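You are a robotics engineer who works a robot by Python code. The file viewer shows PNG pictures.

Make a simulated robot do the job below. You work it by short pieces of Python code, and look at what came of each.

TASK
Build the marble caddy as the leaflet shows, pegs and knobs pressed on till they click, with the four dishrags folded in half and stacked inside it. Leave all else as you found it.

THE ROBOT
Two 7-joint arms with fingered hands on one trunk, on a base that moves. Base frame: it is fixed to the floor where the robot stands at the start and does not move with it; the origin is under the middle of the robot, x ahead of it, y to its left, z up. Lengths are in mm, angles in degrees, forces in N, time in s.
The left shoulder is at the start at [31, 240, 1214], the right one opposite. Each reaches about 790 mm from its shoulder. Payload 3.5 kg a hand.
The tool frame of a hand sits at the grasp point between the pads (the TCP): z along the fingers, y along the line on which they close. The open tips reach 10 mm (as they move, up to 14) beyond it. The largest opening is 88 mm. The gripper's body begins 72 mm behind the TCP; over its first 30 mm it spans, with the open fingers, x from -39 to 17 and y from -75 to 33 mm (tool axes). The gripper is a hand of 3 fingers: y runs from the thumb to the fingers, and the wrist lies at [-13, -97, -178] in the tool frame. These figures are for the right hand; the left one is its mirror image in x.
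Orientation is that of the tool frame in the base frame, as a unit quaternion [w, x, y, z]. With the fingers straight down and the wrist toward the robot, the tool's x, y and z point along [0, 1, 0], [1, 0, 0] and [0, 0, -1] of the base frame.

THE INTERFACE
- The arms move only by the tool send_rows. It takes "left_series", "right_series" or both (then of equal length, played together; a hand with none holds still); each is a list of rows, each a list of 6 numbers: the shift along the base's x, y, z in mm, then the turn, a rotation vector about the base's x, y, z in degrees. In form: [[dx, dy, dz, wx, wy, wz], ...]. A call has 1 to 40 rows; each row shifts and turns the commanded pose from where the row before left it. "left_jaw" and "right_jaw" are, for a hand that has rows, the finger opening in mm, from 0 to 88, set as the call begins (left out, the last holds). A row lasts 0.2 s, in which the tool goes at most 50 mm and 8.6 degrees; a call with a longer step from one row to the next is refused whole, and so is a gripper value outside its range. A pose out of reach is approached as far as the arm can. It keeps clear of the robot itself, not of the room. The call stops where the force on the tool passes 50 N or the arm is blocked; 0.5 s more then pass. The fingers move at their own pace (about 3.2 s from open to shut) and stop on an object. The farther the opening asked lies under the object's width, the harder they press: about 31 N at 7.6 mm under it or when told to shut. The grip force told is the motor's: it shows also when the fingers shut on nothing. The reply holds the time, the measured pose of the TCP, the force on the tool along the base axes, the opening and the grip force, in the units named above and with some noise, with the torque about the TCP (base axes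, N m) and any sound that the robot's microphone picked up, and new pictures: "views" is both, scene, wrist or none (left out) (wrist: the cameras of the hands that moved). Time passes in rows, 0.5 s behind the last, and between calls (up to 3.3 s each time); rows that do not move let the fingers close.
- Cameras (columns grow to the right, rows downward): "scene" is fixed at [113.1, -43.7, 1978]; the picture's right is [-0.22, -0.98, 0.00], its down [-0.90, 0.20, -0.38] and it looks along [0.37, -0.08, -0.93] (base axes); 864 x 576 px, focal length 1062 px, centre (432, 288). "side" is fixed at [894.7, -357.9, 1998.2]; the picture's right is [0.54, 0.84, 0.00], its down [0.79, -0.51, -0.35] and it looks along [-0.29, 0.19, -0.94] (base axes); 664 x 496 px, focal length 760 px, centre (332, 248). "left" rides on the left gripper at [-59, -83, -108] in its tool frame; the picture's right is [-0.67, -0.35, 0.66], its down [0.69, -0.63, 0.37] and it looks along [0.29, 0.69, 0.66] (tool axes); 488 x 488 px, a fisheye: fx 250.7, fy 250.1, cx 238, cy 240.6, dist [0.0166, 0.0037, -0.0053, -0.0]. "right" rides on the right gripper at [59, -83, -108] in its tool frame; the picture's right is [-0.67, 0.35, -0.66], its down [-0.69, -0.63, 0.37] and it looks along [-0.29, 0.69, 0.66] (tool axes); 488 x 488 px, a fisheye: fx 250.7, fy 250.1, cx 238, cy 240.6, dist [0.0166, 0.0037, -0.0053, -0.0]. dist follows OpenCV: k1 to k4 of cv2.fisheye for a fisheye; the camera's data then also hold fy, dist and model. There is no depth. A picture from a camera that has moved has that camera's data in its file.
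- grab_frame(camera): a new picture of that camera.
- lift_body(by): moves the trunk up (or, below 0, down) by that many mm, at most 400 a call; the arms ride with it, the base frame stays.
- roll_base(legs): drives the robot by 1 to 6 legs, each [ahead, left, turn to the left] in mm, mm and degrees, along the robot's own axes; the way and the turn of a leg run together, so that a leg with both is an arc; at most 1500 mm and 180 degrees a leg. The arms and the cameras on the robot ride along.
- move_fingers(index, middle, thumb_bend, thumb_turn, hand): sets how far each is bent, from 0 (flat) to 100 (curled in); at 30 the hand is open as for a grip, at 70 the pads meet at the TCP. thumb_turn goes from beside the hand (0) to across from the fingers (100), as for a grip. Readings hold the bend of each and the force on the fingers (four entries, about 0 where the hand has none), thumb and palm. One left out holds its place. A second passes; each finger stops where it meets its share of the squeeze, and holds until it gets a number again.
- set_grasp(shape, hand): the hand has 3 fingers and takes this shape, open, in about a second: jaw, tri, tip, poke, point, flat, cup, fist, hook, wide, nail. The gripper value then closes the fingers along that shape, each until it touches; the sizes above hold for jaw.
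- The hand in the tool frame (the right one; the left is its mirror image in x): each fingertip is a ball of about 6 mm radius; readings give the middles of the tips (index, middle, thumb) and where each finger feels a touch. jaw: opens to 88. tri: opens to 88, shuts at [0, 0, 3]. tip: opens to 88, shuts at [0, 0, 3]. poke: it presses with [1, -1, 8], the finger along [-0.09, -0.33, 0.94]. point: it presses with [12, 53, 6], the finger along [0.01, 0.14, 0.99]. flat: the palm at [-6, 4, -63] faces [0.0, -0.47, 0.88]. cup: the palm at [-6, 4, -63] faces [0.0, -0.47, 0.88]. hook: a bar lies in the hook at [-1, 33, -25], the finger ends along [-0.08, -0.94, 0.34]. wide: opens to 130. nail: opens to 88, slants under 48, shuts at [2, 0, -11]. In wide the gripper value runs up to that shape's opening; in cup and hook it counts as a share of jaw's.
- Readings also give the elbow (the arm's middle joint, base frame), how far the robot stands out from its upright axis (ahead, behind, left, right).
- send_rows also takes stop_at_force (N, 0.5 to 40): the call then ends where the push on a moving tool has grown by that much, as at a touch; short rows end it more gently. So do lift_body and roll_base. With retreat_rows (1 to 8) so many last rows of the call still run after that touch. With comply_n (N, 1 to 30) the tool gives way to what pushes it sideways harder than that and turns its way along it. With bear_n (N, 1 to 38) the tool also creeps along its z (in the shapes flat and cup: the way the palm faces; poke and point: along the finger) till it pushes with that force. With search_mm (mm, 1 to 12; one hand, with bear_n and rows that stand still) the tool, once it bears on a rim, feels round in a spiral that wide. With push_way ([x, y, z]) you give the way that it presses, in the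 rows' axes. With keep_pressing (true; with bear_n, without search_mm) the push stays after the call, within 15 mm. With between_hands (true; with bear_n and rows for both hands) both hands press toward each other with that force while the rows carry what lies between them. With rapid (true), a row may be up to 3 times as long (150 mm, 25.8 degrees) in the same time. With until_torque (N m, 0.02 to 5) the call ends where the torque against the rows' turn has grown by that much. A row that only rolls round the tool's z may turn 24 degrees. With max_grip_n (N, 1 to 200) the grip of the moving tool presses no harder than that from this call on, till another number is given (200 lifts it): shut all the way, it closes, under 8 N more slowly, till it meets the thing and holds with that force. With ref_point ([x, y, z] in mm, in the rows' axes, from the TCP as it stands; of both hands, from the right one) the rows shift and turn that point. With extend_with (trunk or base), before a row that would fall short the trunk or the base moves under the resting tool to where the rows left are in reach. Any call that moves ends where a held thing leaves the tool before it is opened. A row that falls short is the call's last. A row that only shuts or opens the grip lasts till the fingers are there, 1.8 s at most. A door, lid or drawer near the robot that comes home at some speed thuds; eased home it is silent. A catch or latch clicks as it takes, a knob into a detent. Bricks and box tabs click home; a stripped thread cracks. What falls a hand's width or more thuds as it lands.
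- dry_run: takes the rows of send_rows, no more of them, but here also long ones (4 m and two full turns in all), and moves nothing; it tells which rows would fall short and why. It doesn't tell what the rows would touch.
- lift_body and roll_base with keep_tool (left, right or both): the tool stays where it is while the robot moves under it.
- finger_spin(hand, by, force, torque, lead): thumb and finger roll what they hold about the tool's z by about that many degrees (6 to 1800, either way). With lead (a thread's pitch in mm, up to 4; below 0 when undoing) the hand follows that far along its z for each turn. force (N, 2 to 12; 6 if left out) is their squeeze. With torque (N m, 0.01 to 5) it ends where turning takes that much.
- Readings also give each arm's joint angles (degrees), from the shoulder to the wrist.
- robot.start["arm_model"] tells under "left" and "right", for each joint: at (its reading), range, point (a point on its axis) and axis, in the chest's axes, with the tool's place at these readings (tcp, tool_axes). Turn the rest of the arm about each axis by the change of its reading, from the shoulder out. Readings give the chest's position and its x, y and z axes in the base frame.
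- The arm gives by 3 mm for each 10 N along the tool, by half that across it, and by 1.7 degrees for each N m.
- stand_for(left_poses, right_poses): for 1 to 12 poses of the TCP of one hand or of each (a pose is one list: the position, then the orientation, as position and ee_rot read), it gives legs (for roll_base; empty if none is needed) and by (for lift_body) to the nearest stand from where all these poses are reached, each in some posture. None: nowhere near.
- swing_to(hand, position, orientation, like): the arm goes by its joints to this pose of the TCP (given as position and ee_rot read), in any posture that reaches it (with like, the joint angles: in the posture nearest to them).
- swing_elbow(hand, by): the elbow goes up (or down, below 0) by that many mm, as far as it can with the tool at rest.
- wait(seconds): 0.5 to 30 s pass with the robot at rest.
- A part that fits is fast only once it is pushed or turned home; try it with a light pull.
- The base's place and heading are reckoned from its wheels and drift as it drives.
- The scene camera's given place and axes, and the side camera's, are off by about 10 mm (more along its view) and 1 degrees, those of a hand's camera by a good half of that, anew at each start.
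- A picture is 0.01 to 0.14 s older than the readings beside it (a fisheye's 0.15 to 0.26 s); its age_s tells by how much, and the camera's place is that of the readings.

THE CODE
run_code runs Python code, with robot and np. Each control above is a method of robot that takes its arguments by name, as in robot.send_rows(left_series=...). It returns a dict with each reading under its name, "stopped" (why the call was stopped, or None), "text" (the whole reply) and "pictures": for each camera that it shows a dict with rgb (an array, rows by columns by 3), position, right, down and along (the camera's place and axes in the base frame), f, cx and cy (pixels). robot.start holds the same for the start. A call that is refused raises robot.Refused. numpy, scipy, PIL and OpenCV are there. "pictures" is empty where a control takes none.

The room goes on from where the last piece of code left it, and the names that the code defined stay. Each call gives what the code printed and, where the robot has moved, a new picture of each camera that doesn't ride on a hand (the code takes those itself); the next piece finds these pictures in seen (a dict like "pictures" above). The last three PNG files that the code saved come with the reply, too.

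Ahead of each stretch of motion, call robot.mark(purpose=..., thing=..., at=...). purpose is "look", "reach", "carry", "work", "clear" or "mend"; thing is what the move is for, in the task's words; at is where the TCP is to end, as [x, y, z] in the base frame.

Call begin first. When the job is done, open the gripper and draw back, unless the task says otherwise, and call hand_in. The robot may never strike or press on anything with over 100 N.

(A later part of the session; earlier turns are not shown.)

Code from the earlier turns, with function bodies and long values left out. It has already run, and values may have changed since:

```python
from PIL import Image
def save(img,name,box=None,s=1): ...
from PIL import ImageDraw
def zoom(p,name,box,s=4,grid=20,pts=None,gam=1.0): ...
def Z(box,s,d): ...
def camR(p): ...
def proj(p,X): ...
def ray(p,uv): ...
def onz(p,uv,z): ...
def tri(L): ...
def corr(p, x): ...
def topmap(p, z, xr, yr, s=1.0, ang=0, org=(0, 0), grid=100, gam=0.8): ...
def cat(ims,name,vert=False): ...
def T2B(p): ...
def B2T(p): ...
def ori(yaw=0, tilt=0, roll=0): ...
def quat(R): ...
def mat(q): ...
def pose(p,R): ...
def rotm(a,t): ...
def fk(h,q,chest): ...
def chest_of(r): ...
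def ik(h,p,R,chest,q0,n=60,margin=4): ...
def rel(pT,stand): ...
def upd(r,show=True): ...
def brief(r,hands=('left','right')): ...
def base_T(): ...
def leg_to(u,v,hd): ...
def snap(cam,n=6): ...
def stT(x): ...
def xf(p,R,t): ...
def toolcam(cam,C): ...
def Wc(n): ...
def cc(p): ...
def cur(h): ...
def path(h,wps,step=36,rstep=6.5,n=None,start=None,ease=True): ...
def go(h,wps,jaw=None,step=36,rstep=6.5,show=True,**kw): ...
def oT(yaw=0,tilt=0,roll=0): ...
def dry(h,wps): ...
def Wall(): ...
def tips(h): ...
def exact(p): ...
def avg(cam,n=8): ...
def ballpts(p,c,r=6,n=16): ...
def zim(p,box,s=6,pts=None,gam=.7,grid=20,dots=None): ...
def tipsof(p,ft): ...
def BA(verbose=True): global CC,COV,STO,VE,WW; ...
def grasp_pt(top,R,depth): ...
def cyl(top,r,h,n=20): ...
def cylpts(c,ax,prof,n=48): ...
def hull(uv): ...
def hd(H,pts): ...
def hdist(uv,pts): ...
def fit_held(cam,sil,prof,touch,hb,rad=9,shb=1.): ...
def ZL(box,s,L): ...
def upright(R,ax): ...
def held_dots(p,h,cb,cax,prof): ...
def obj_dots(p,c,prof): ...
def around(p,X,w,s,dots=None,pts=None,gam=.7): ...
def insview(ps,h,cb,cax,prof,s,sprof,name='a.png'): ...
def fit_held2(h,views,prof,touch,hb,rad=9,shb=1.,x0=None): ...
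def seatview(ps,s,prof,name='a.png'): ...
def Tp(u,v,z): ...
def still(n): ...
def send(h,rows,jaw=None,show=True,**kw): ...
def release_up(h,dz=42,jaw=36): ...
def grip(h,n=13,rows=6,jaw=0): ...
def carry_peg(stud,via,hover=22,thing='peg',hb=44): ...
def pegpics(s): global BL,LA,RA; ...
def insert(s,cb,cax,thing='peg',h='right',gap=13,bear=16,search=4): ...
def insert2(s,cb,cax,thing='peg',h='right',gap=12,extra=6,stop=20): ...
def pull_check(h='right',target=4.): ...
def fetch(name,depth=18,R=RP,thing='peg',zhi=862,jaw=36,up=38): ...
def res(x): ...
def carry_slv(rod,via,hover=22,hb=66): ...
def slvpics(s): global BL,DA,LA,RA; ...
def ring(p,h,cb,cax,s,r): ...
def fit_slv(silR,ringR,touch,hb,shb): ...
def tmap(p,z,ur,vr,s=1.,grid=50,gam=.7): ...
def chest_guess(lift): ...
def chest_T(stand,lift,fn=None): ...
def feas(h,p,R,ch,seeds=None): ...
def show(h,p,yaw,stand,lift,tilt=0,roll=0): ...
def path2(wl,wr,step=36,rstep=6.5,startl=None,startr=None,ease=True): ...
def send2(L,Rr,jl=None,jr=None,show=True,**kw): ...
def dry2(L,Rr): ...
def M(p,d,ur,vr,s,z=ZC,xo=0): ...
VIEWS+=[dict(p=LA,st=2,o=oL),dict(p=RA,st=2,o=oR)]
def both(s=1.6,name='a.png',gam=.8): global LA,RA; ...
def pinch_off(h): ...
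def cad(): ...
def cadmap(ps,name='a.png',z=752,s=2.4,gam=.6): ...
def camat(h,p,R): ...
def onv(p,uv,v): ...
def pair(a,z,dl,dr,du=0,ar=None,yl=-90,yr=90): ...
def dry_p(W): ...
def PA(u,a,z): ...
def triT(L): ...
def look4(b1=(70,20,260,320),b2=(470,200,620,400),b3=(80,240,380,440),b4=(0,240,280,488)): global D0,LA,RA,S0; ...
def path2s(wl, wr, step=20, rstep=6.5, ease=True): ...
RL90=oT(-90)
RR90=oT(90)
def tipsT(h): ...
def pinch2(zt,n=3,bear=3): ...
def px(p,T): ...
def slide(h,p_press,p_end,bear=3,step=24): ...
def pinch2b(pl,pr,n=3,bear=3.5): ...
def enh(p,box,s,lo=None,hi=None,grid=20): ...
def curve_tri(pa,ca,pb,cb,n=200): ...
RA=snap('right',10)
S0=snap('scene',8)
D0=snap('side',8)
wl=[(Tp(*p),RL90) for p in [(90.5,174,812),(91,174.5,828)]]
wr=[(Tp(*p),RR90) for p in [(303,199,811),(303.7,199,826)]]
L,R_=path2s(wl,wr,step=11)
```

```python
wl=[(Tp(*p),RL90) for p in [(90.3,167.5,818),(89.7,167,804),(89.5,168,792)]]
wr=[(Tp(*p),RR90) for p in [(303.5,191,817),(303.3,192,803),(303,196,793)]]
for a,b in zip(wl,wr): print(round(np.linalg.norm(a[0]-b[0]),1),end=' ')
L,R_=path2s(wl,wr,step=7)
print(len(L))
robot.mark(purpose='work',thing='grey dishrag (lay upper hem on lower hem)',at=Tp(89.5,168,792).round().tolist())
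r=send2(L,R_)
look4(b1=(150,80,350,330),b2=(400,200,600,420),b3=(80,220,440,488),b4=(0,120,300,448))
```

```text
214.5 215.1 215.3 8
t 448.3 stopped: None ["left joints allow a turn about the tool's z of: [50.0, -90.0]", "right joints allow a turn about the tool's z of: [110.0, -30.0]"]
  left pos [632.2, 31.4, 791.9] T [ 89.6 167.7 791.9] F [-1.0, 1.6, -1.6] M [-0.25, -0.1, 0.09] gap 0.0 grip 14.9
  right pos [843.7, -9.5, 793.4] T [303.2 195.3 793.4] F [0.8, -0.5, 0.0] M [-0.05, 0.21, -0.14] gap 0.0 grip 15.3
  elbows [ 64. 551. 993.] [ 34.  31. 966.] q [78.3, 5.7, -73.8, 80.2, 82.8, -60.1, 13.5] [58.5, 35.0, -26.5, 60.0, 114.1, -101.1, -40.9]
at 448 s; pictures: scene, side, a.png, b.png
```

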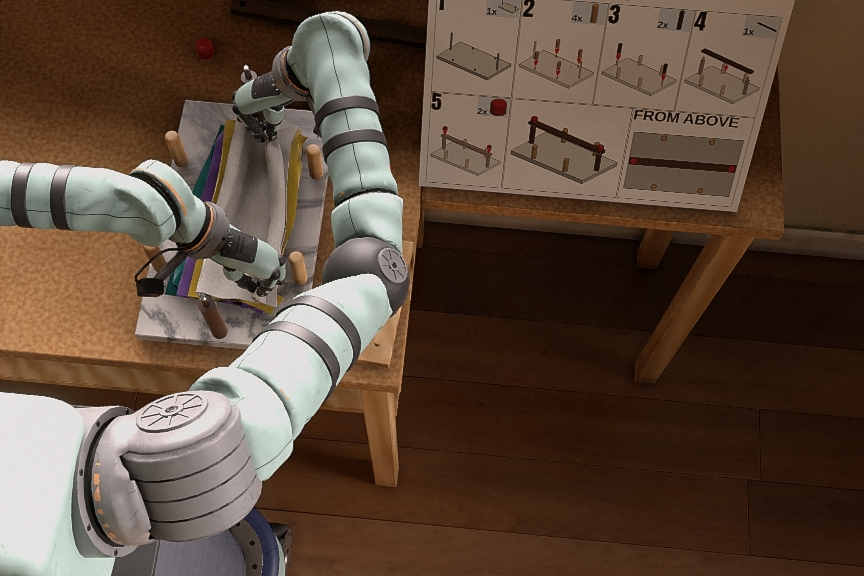

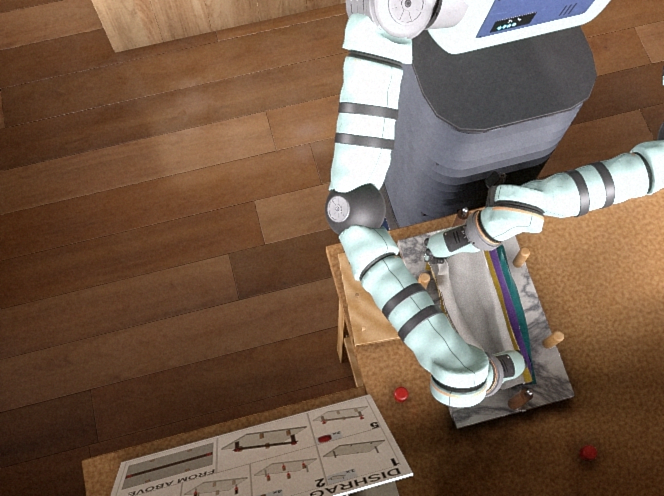

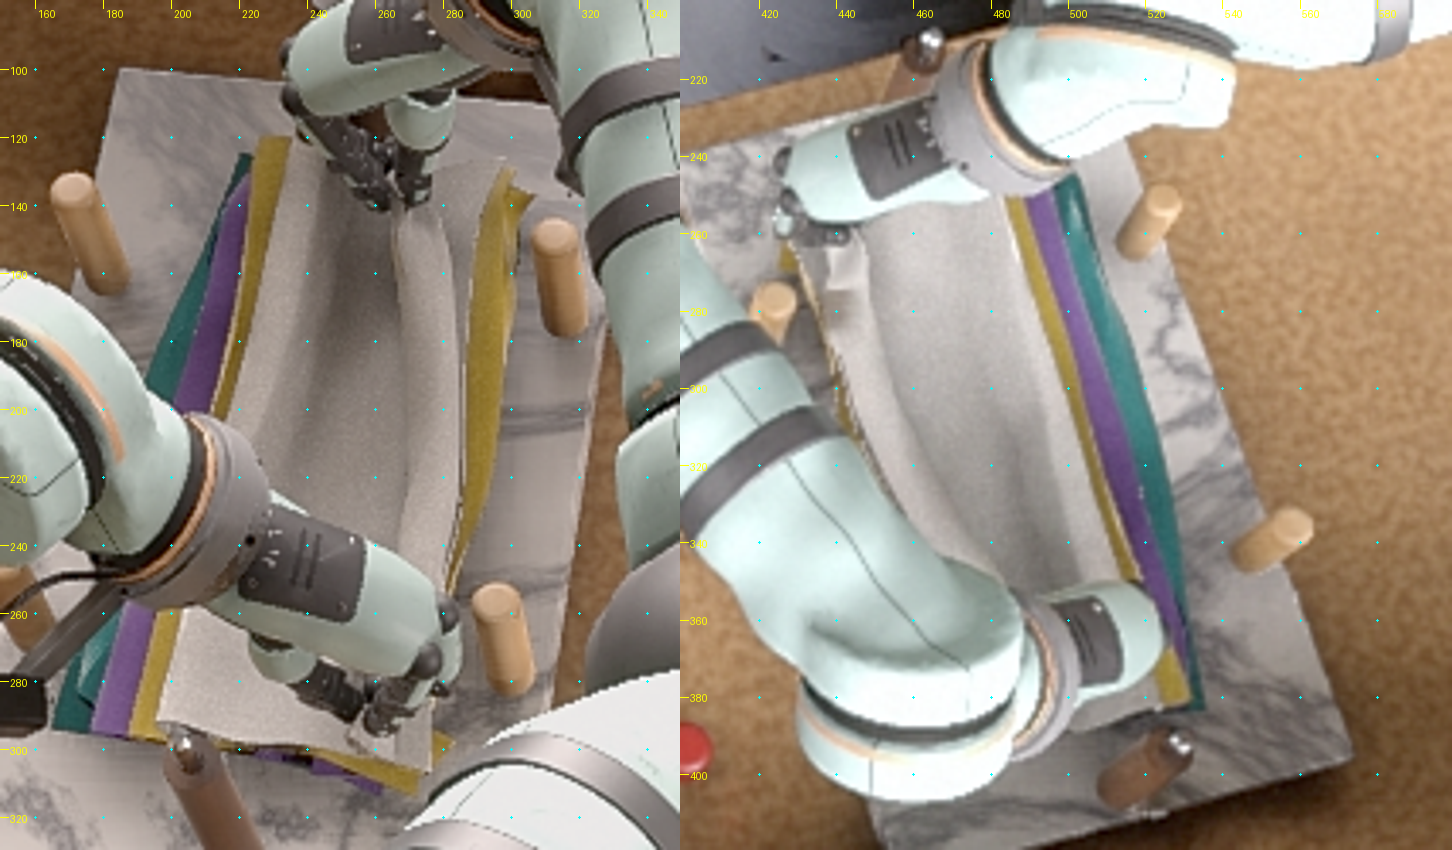

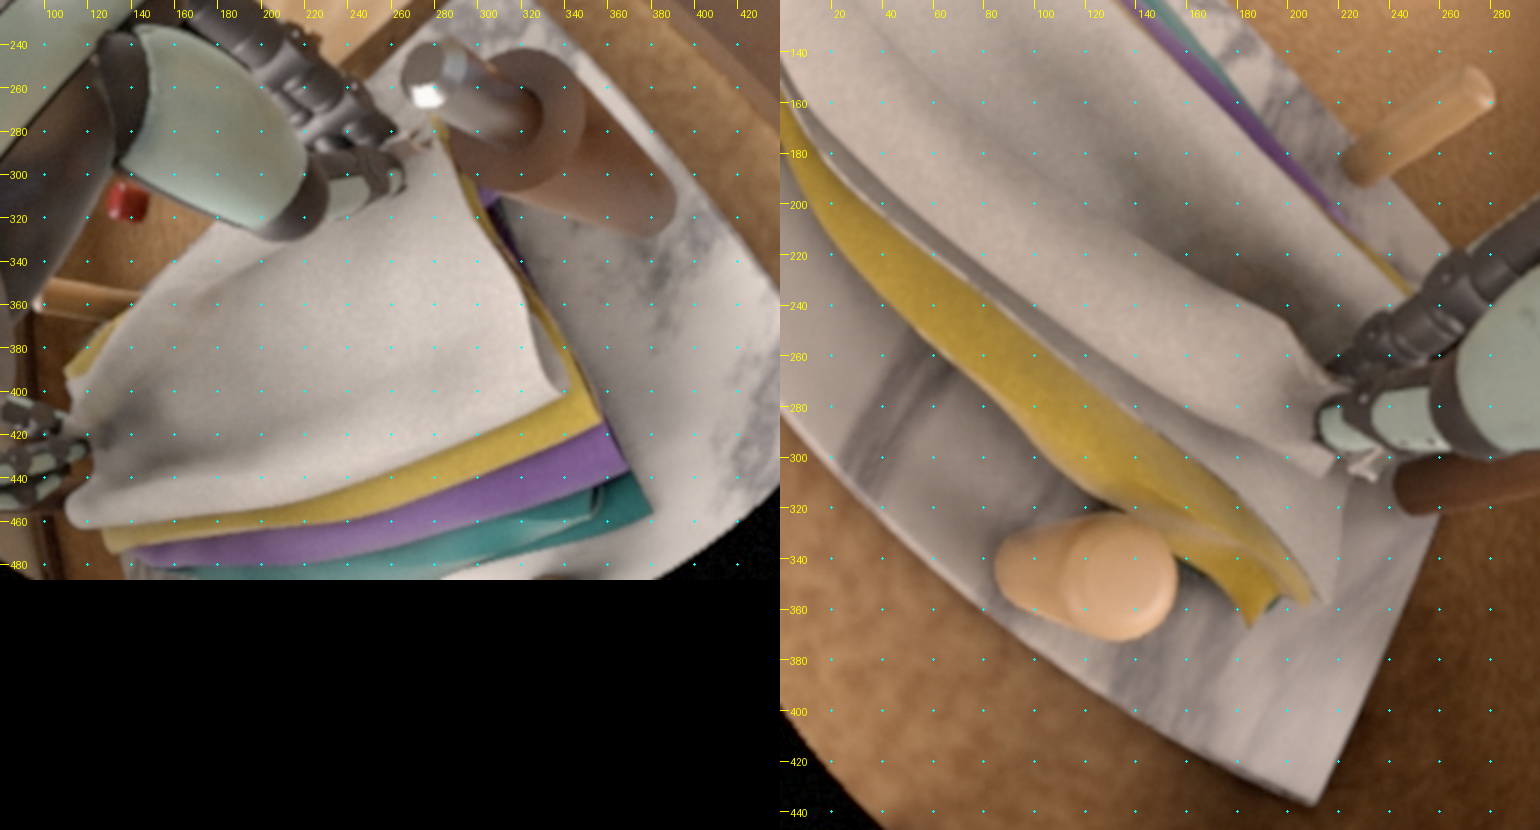

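```python
robot.mark(purpose='clear',thing='grey dishrag',at=Tp(89.5,168,790).round().tolist())
L=[[0,0,-1,0,0,0]]*2+[[0]*6]*5
R_=[[0,0,-1.5,0,0,0]]*2+[[0]*6]*5
r=send2(L,R_,22,34)
look4(b1=(150,80,350,330),b2=(400,200,600,420),b3=(80,220,440,488),b4=(0,120,300,448))
print(tipsT('left'),tipsT('right'))
```

```text
t 449.8 stopped: None ["left joints allow a turn about the tool's z of: [50.0, -90.0]", "right joints allow a turn about the tool's z of: [110.0, -30.0]"]
  left pos [632.2, 31.5, 790.3] T [ 89.5 167.8 790.3] F [1.1, 1.7, -0.1] M [-0.21, 0.17, -0.01] gap 21.8 grip 0.0
  right pos [844.2, -9.5, 790.8] T [303.7 195.4 790.8] F [0.9, -0.4, -0.1] M [-0.03, 0.1, -0.07] gap 35.0 grip 0.0
  elbows [ 63. 550. 992.] [ 34.  32. 965.] q [78.1, 5.6, -73.8, 80.1, 82.7, -60.0, 13.3] [58.5, 34.7, -26.5, 59.6, 113.8, -100.8, -41.4]
[[ 83.4 149.  786.1]
 [ 98.3 151.5 787.1]
 [ 89.5 186.1 787.3]] [[298.9 218.6 787.2]
 [311.7 218.4 788. ]
 [303.7 172.7 788.3]]
at 450 s; pictures: scene, side, a.png, b.png
```

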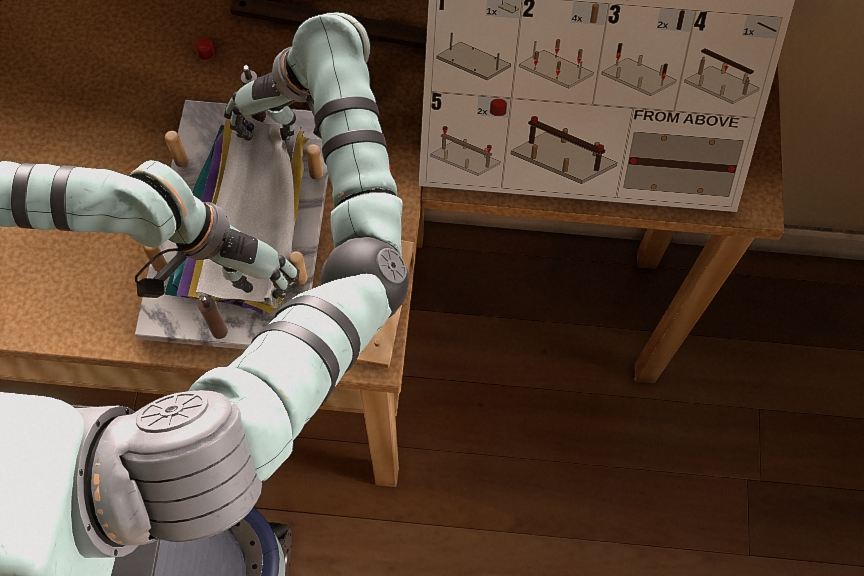

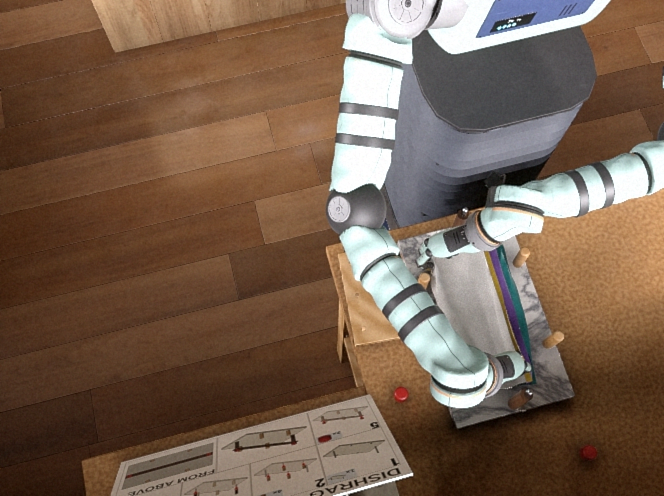

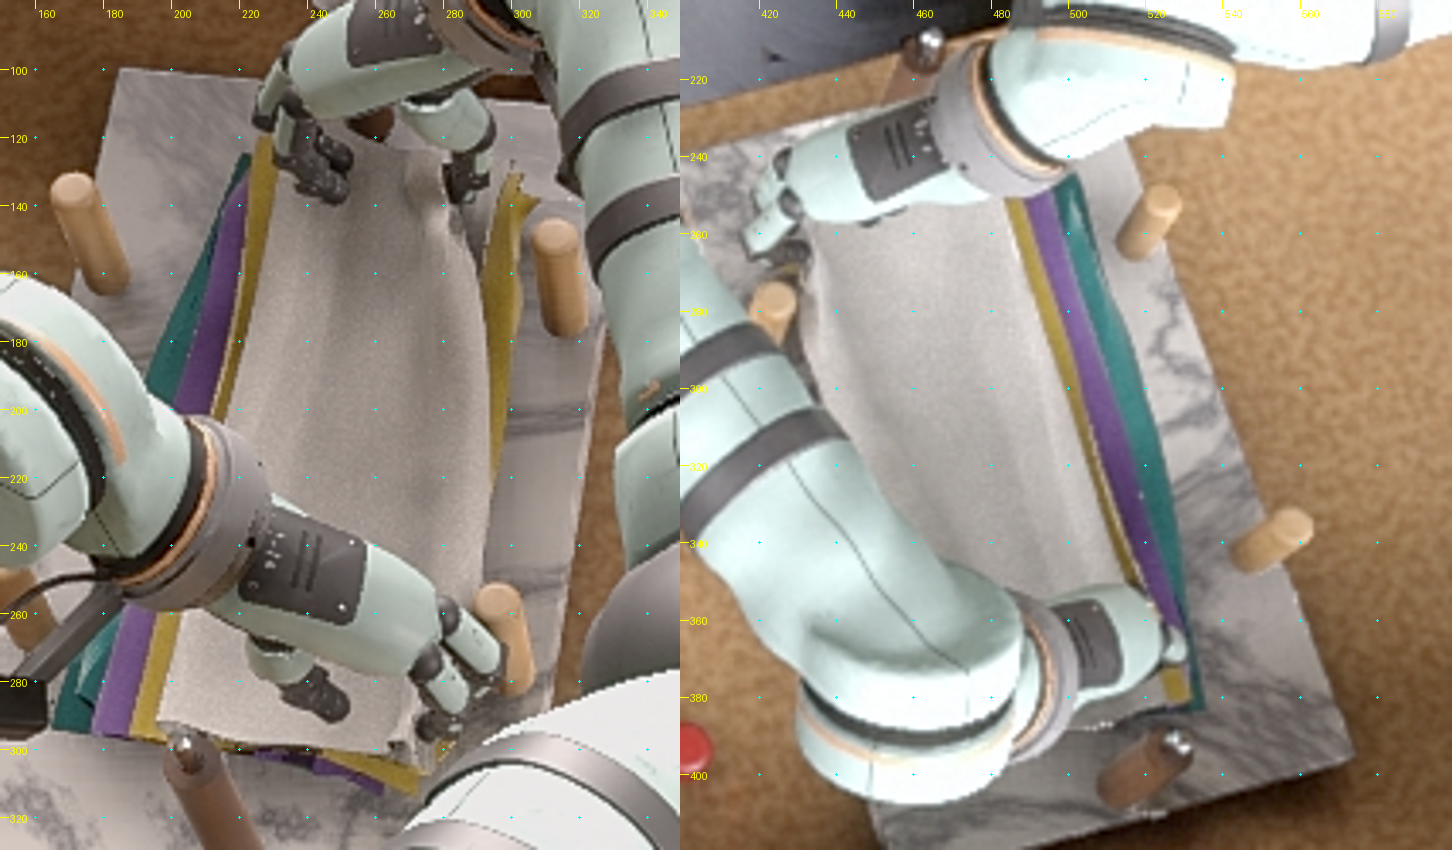

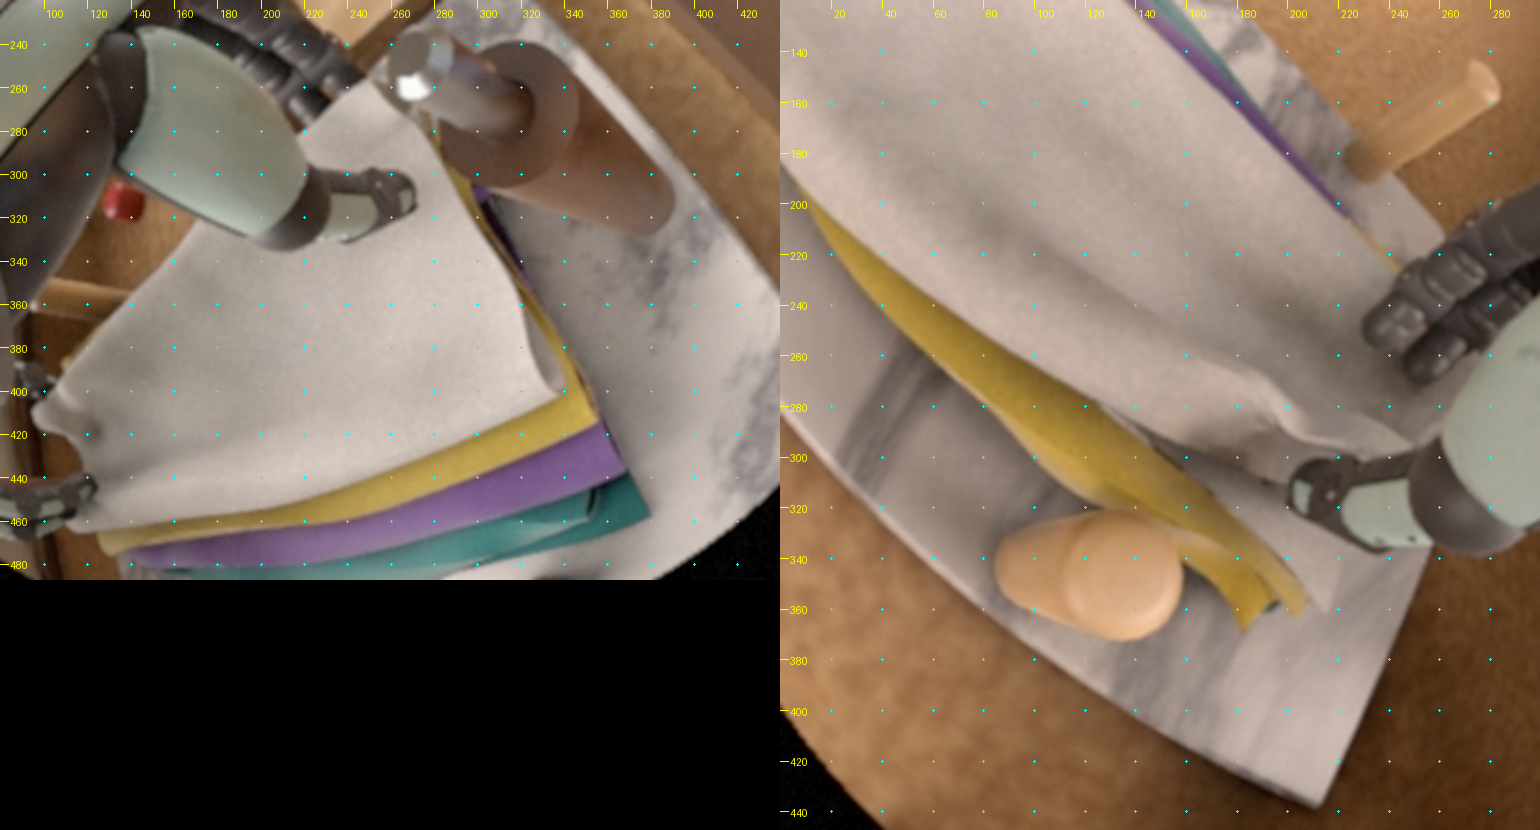

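```python
RA=snap('right',10); S0=snap('scene',8); D0=snap('side',8); LA=snap('left',6)
cat([enh(RA,(130,230,270,370),6,60,215),enh(S0,(235,105,315,185),10.5,60,200)],'a.png')
cat([enh(S0,(235,255,305,325),8,70,215),enh(D0,(405,245,465,305),9.3,100,250),enh(LA,(200,225,300,325),5.6,70,215)],'b.png')
```

```text
at 450 s; pictures: a.png, b.png
```

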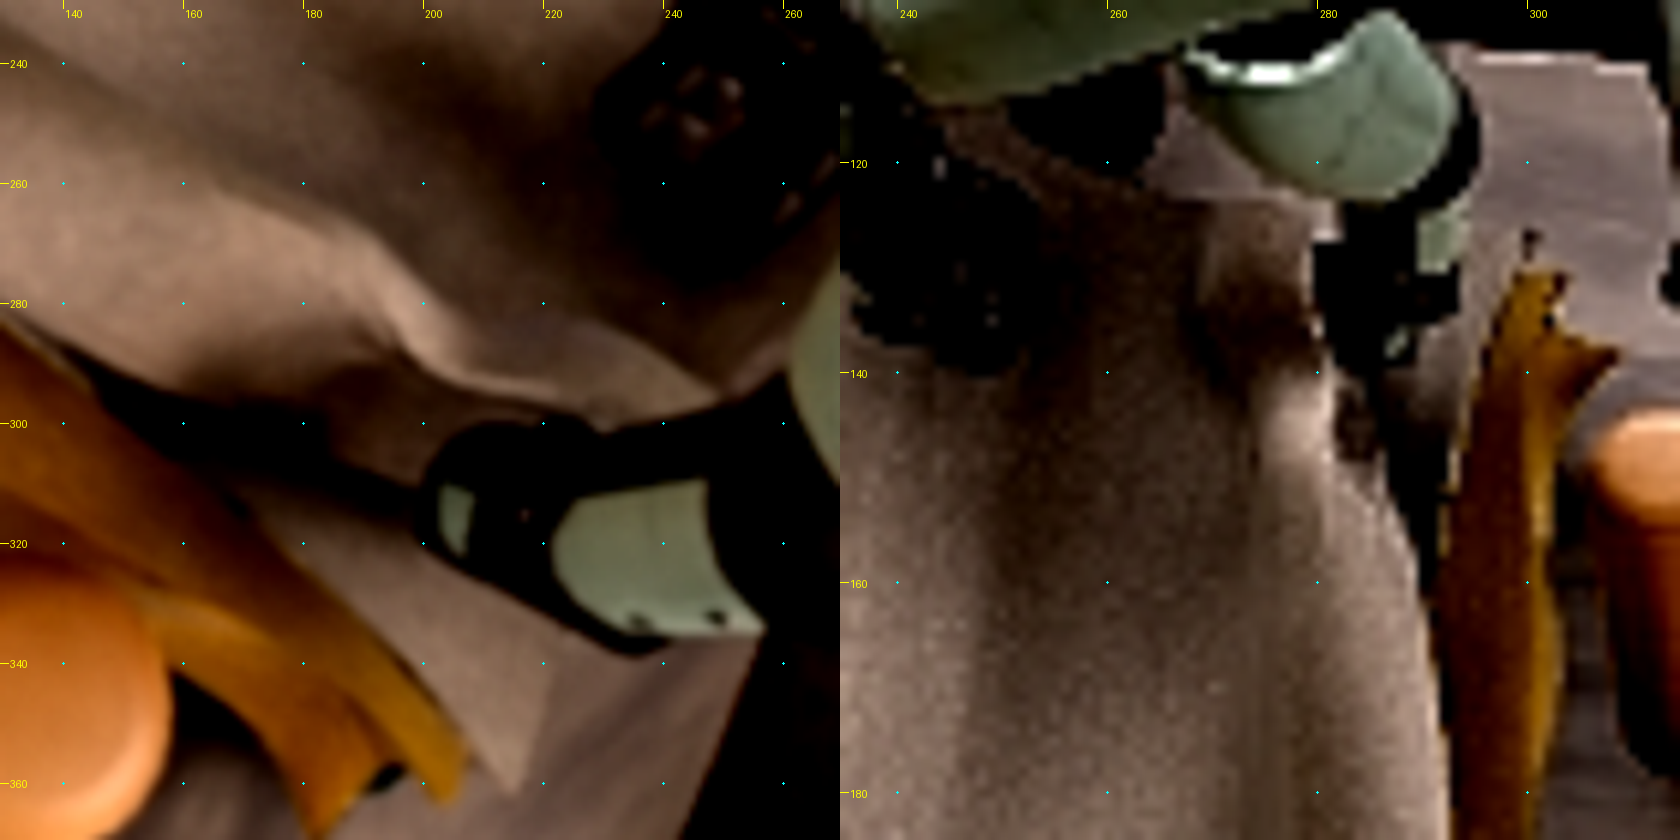

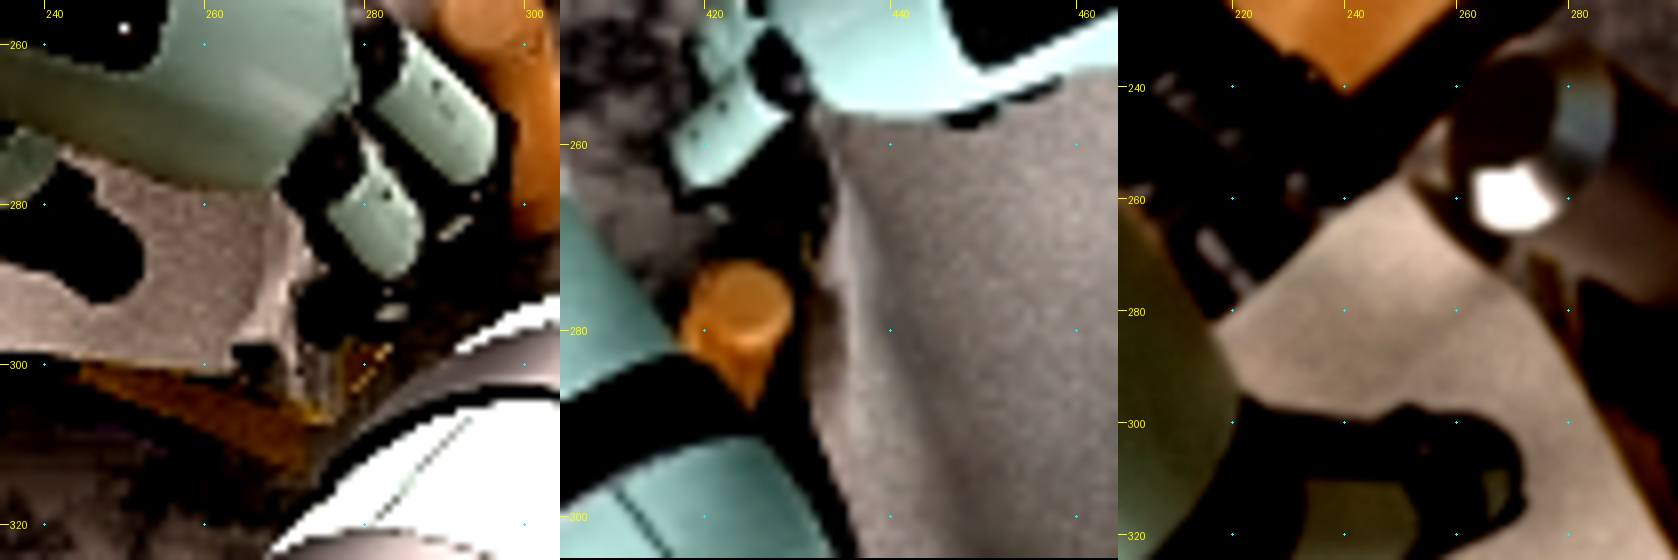

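```python
wl=[(Tp(*p),RL90) for p in [(87,160,790.5),(86,158,800),(88,160,835),(95,172,885)]]
wr=[(Tp(*p),RR90) for p in [(303.7,181,789),(303.5,177,799),(302,176,834),(300,172,884)]]
L,R_=path2s(wl,wr,step=12)
print(len(L)); d=dry2(L,R_); print(d)
robot.mark(purpose='clear',thing='grey dishrag',at=Tp(300,172,884).round().tolist())
r=send2(L,R_)
look4(b1=(150,80,350,330),b2=(400,200,600,420),b3=(80,220,440,488),b4=(0,120,300,448))
```

```text
12
['every row is in reach', 'left fingertips at the last pose, as now bent (base frame): [[628.0, 18.0, 881.0], [642.0, 15.0, 882.0], [644.0, 51.0, 882.0]]']
t 452.6 stopped: None ["left joints allow a turn about the tool's z of: [60.0, -90.0]", "right joints allow a turn about the tool's z of: [150.0, -50.0]"]
  left pos [638.2, 33.9, 885.2] T [ 94.5 172.  885.2] F [0.8, 1.0, -0.6] M [-0.21, 0.04, -0.05] gap 21.8 grip 0.1
  right pos [832.8, -30.9, 883.5] T [299.6 171.5 883.5] F [-0.5, 0.5, -0.6] M [-0.07, 0.06, -0.31] gap 35.0 grip 0.1
  elbows [  85.  558. 1047.] [  38.    1. 1003.] q [87.5, 10.2, -68.3, 87.8, 91.2, -68.0, 21.5] [62.5, 42.7, -24.8, 68.1, 124.6, -110.7, -28.3]
at 453 s; pictures: scene, side, a.png, b.png
```

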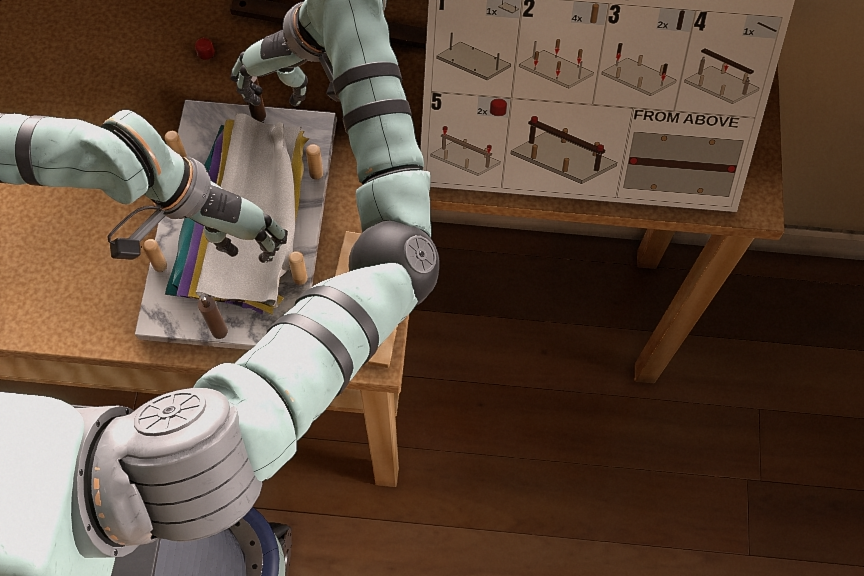

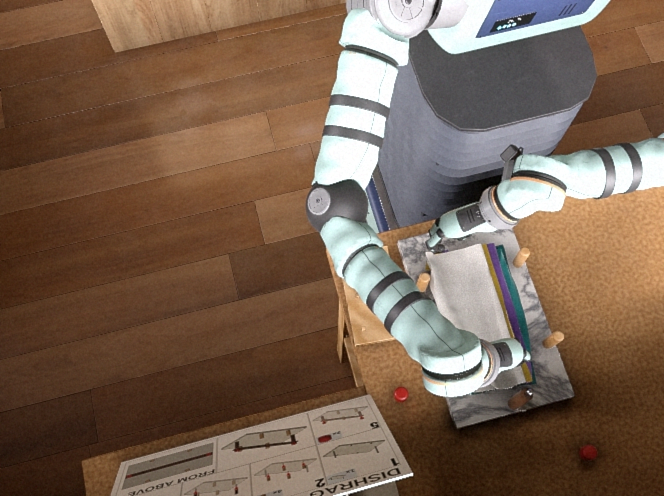

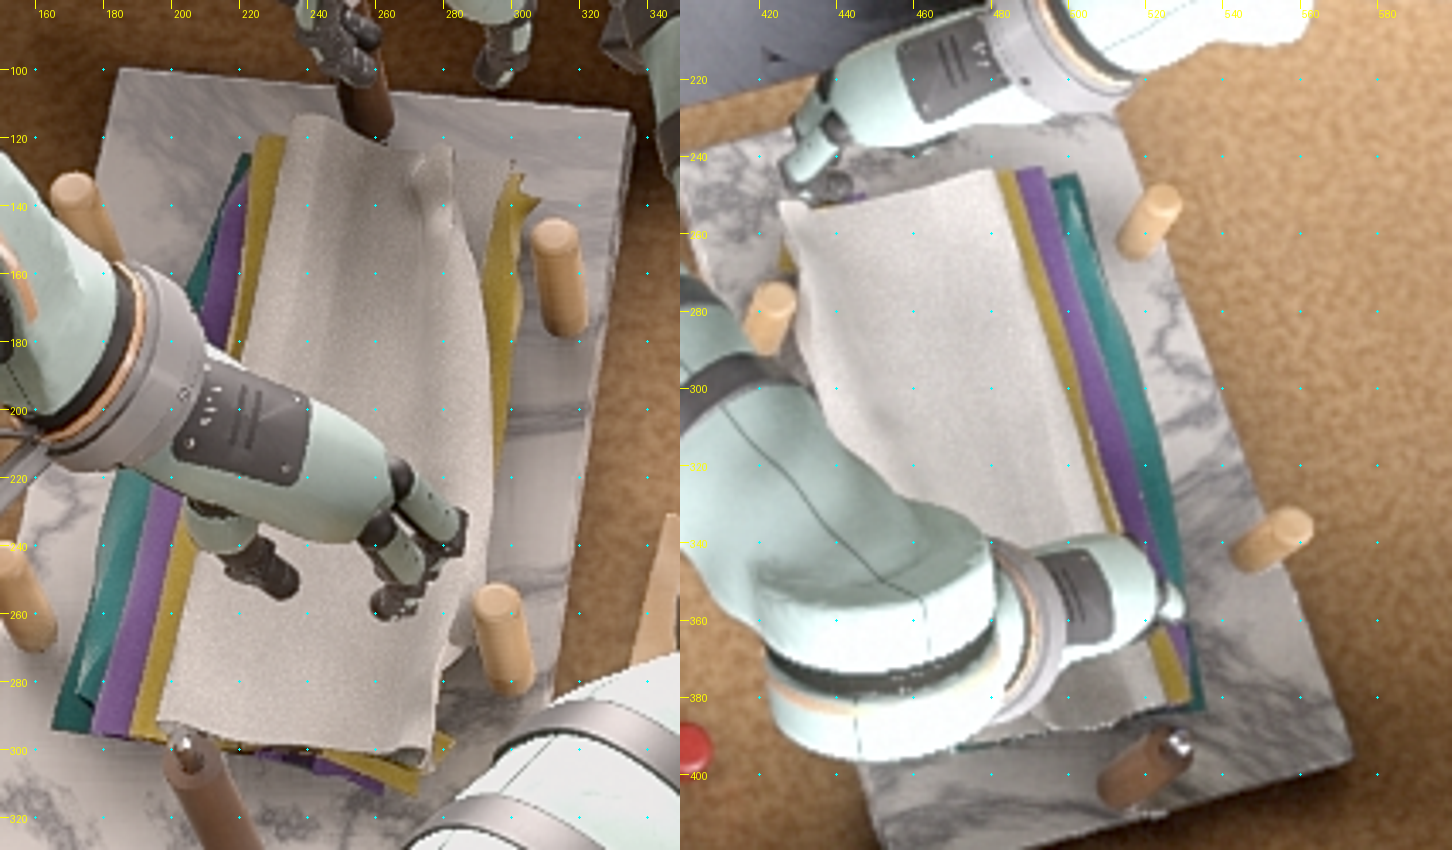

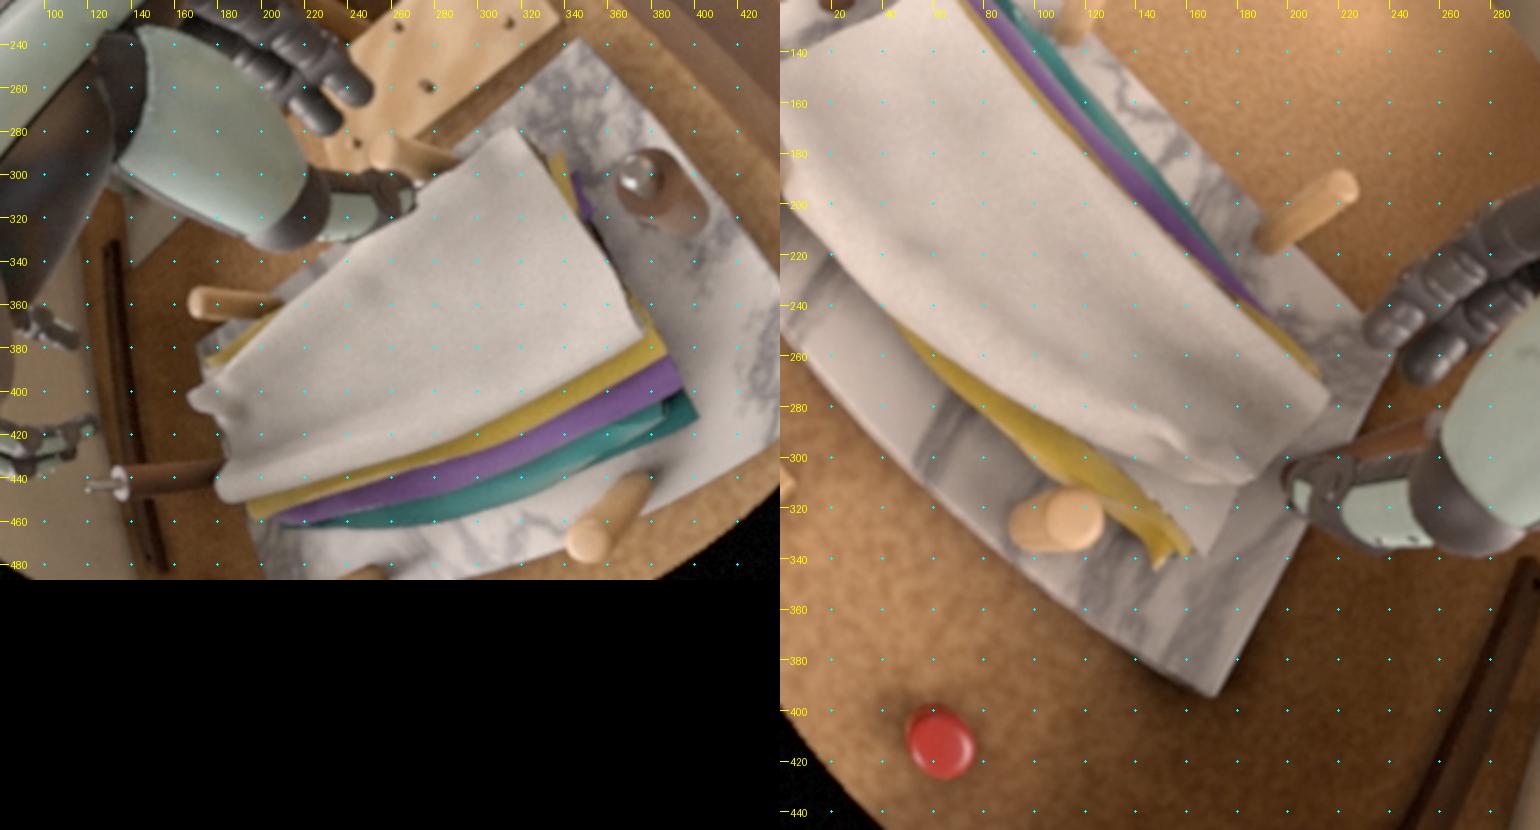

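```python
RA=snap('right',10); S0=snap('scene',8); D0=snap('side',8); LA=snap('left',8)
cat([enh(RA,(110,250,230,360),7,70,215),enh(S0,(225,100,315,180),9.6,60,200)],'a.png')
cat([enh(LA,(150,360,230,460),7.5,70,215),enh(LA,(280,260,400,390),5.8,70,225)],'b.png')
cat([tmap(S0,785,(20,380),(105,335),2.2),tmap(D0,785,(20,380),(105,335),2.2),tmap(RA,785,(20,380),(105,335),2.2)],'c.png')
print('far roll top',triT([(S0,(281,123)),(LA,(166,403)),(RA,(177,311))]))
```

```text
far roll top (array([310.4, 172.6, 804.8]), [[1.0, -0.5], [1.2, -1.1], [2.5, -1.9]])
at 453 s; pictures: a.png, b.png, c.png
```

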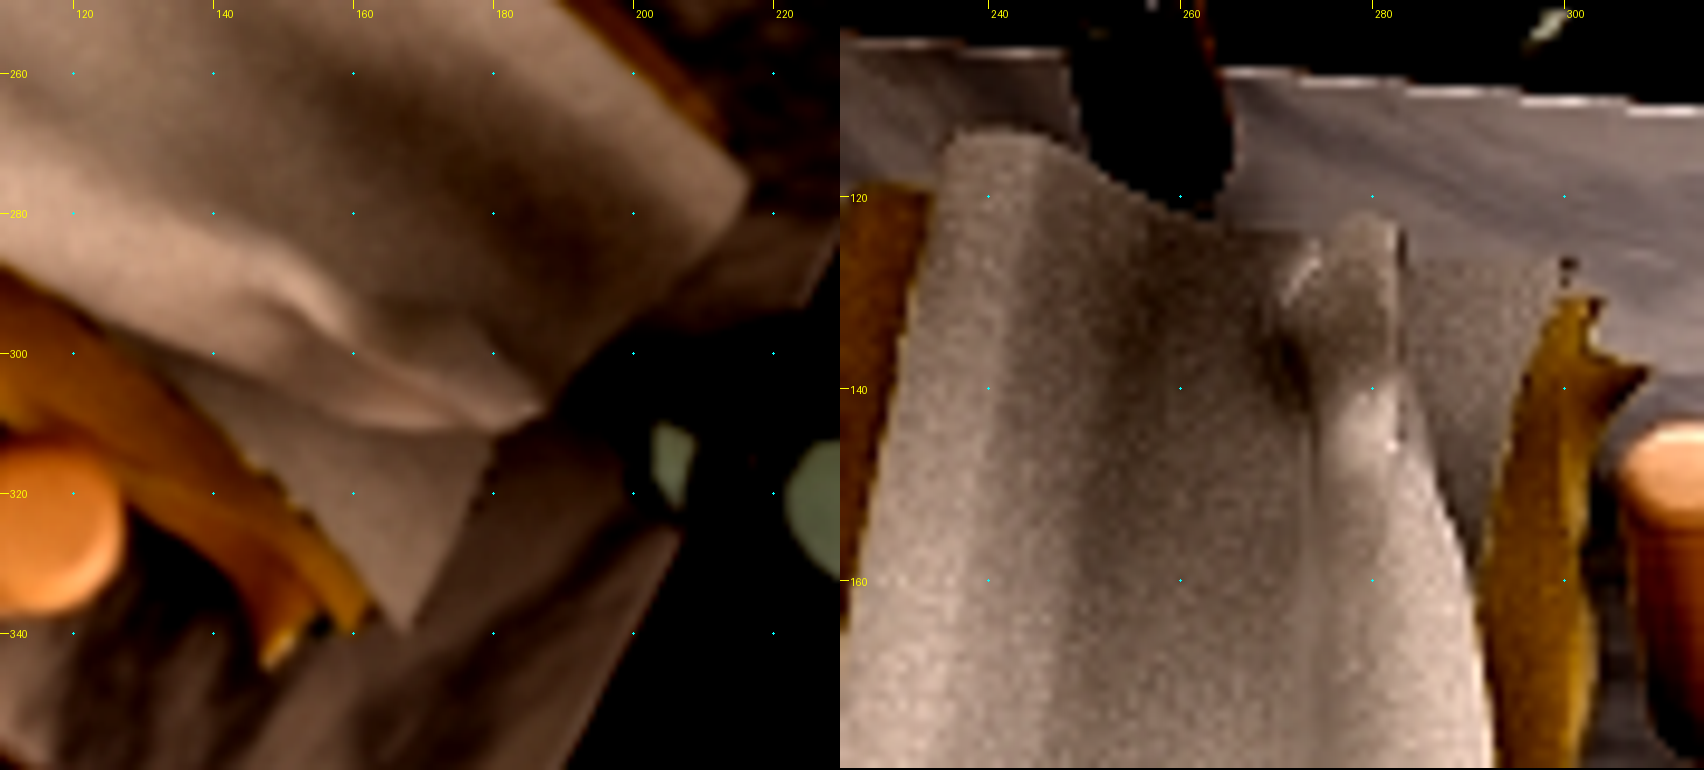

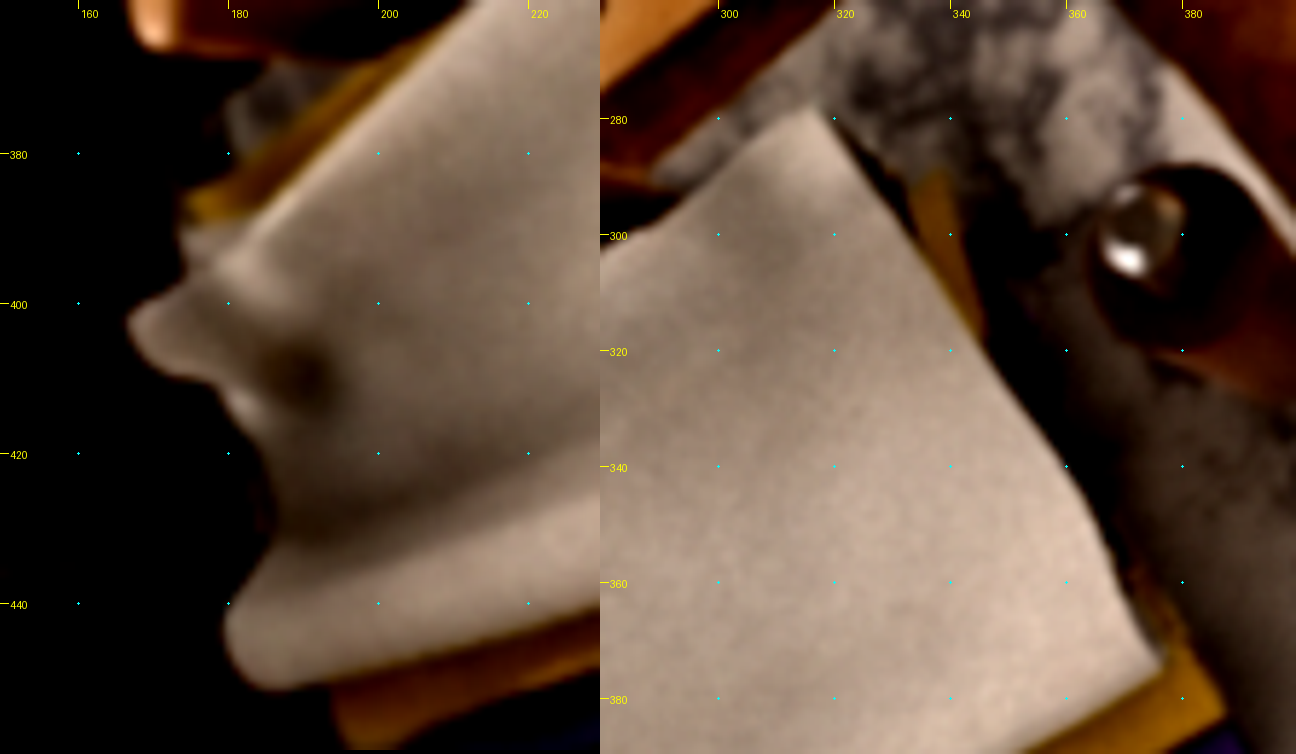

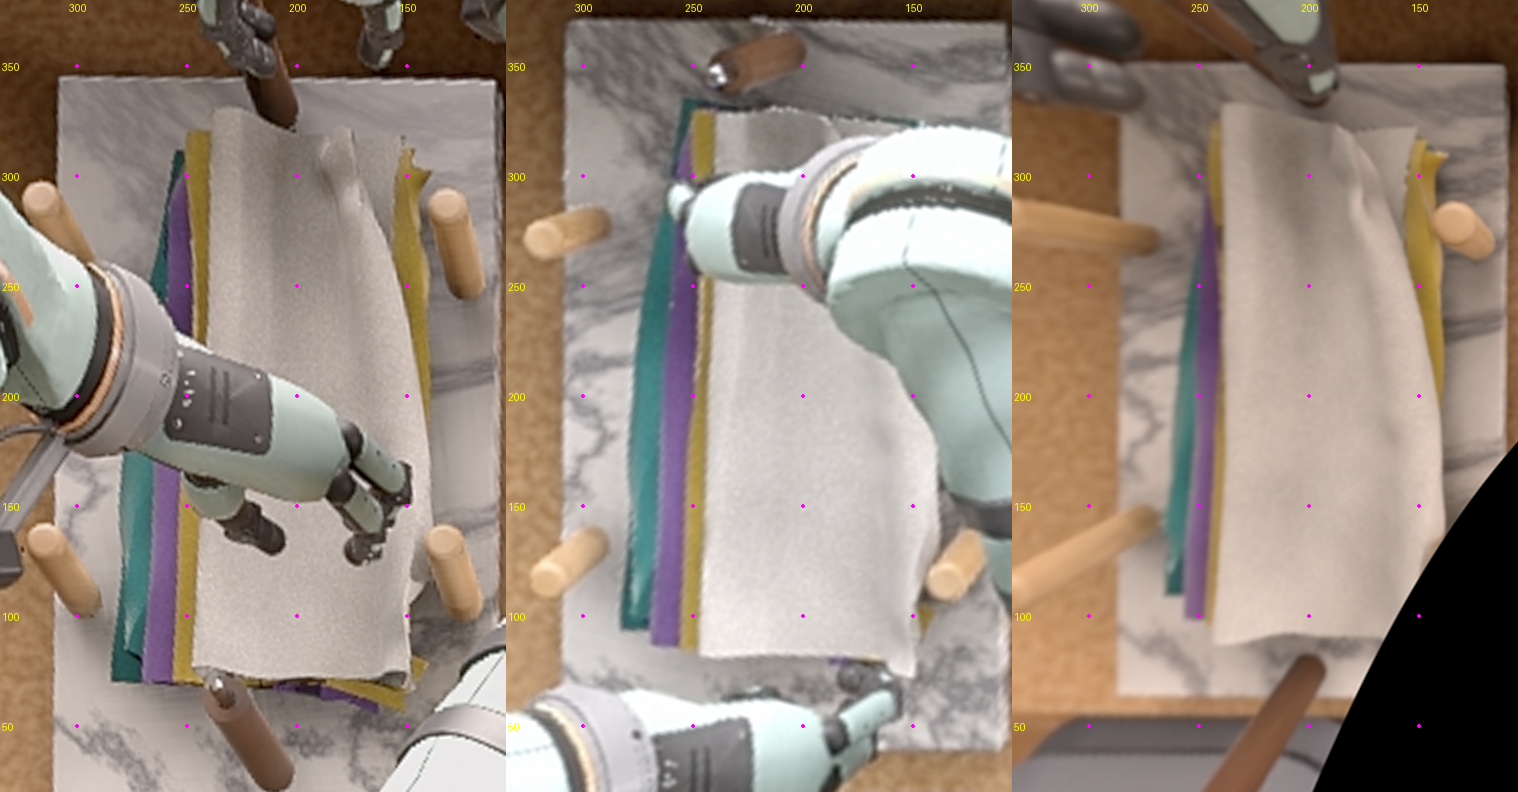

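```python
G={k:v for k,v in globals().items() if isinstance(v,dict) and 'rgb' in v}
names_=['S0c','D0c','L0c','S1','D1','Sw','Dw','S5','D5','SA','DA','L1','L5','L6','L7','ql','qr','LB']
W_=Image.new('RGB',(6*300,3*300))
for i,k in enumerate(names_):
    im=Image.fromarray(G[k]['rgb']); im.thumbnail((300,300)); ImageDraw.Draw(im).text((3,3),k,fill=(255,255,0)); W_.paste(im,((i%6)*300,(i//6)*300))
W_.save('a.png')
print([type(v) for v in VIEWS][:2], [ (list(v.keys()) if isinstance(v,dict) else len(v)) for v in VIEWS][:3])
```

```text
[<class 'dict'>, <class 'dict'>] [['p', 'st', 'o'], ['p', 'st', 'o'], ['p', 'st', 'o']]
at 453 s; pictures: a.png
```

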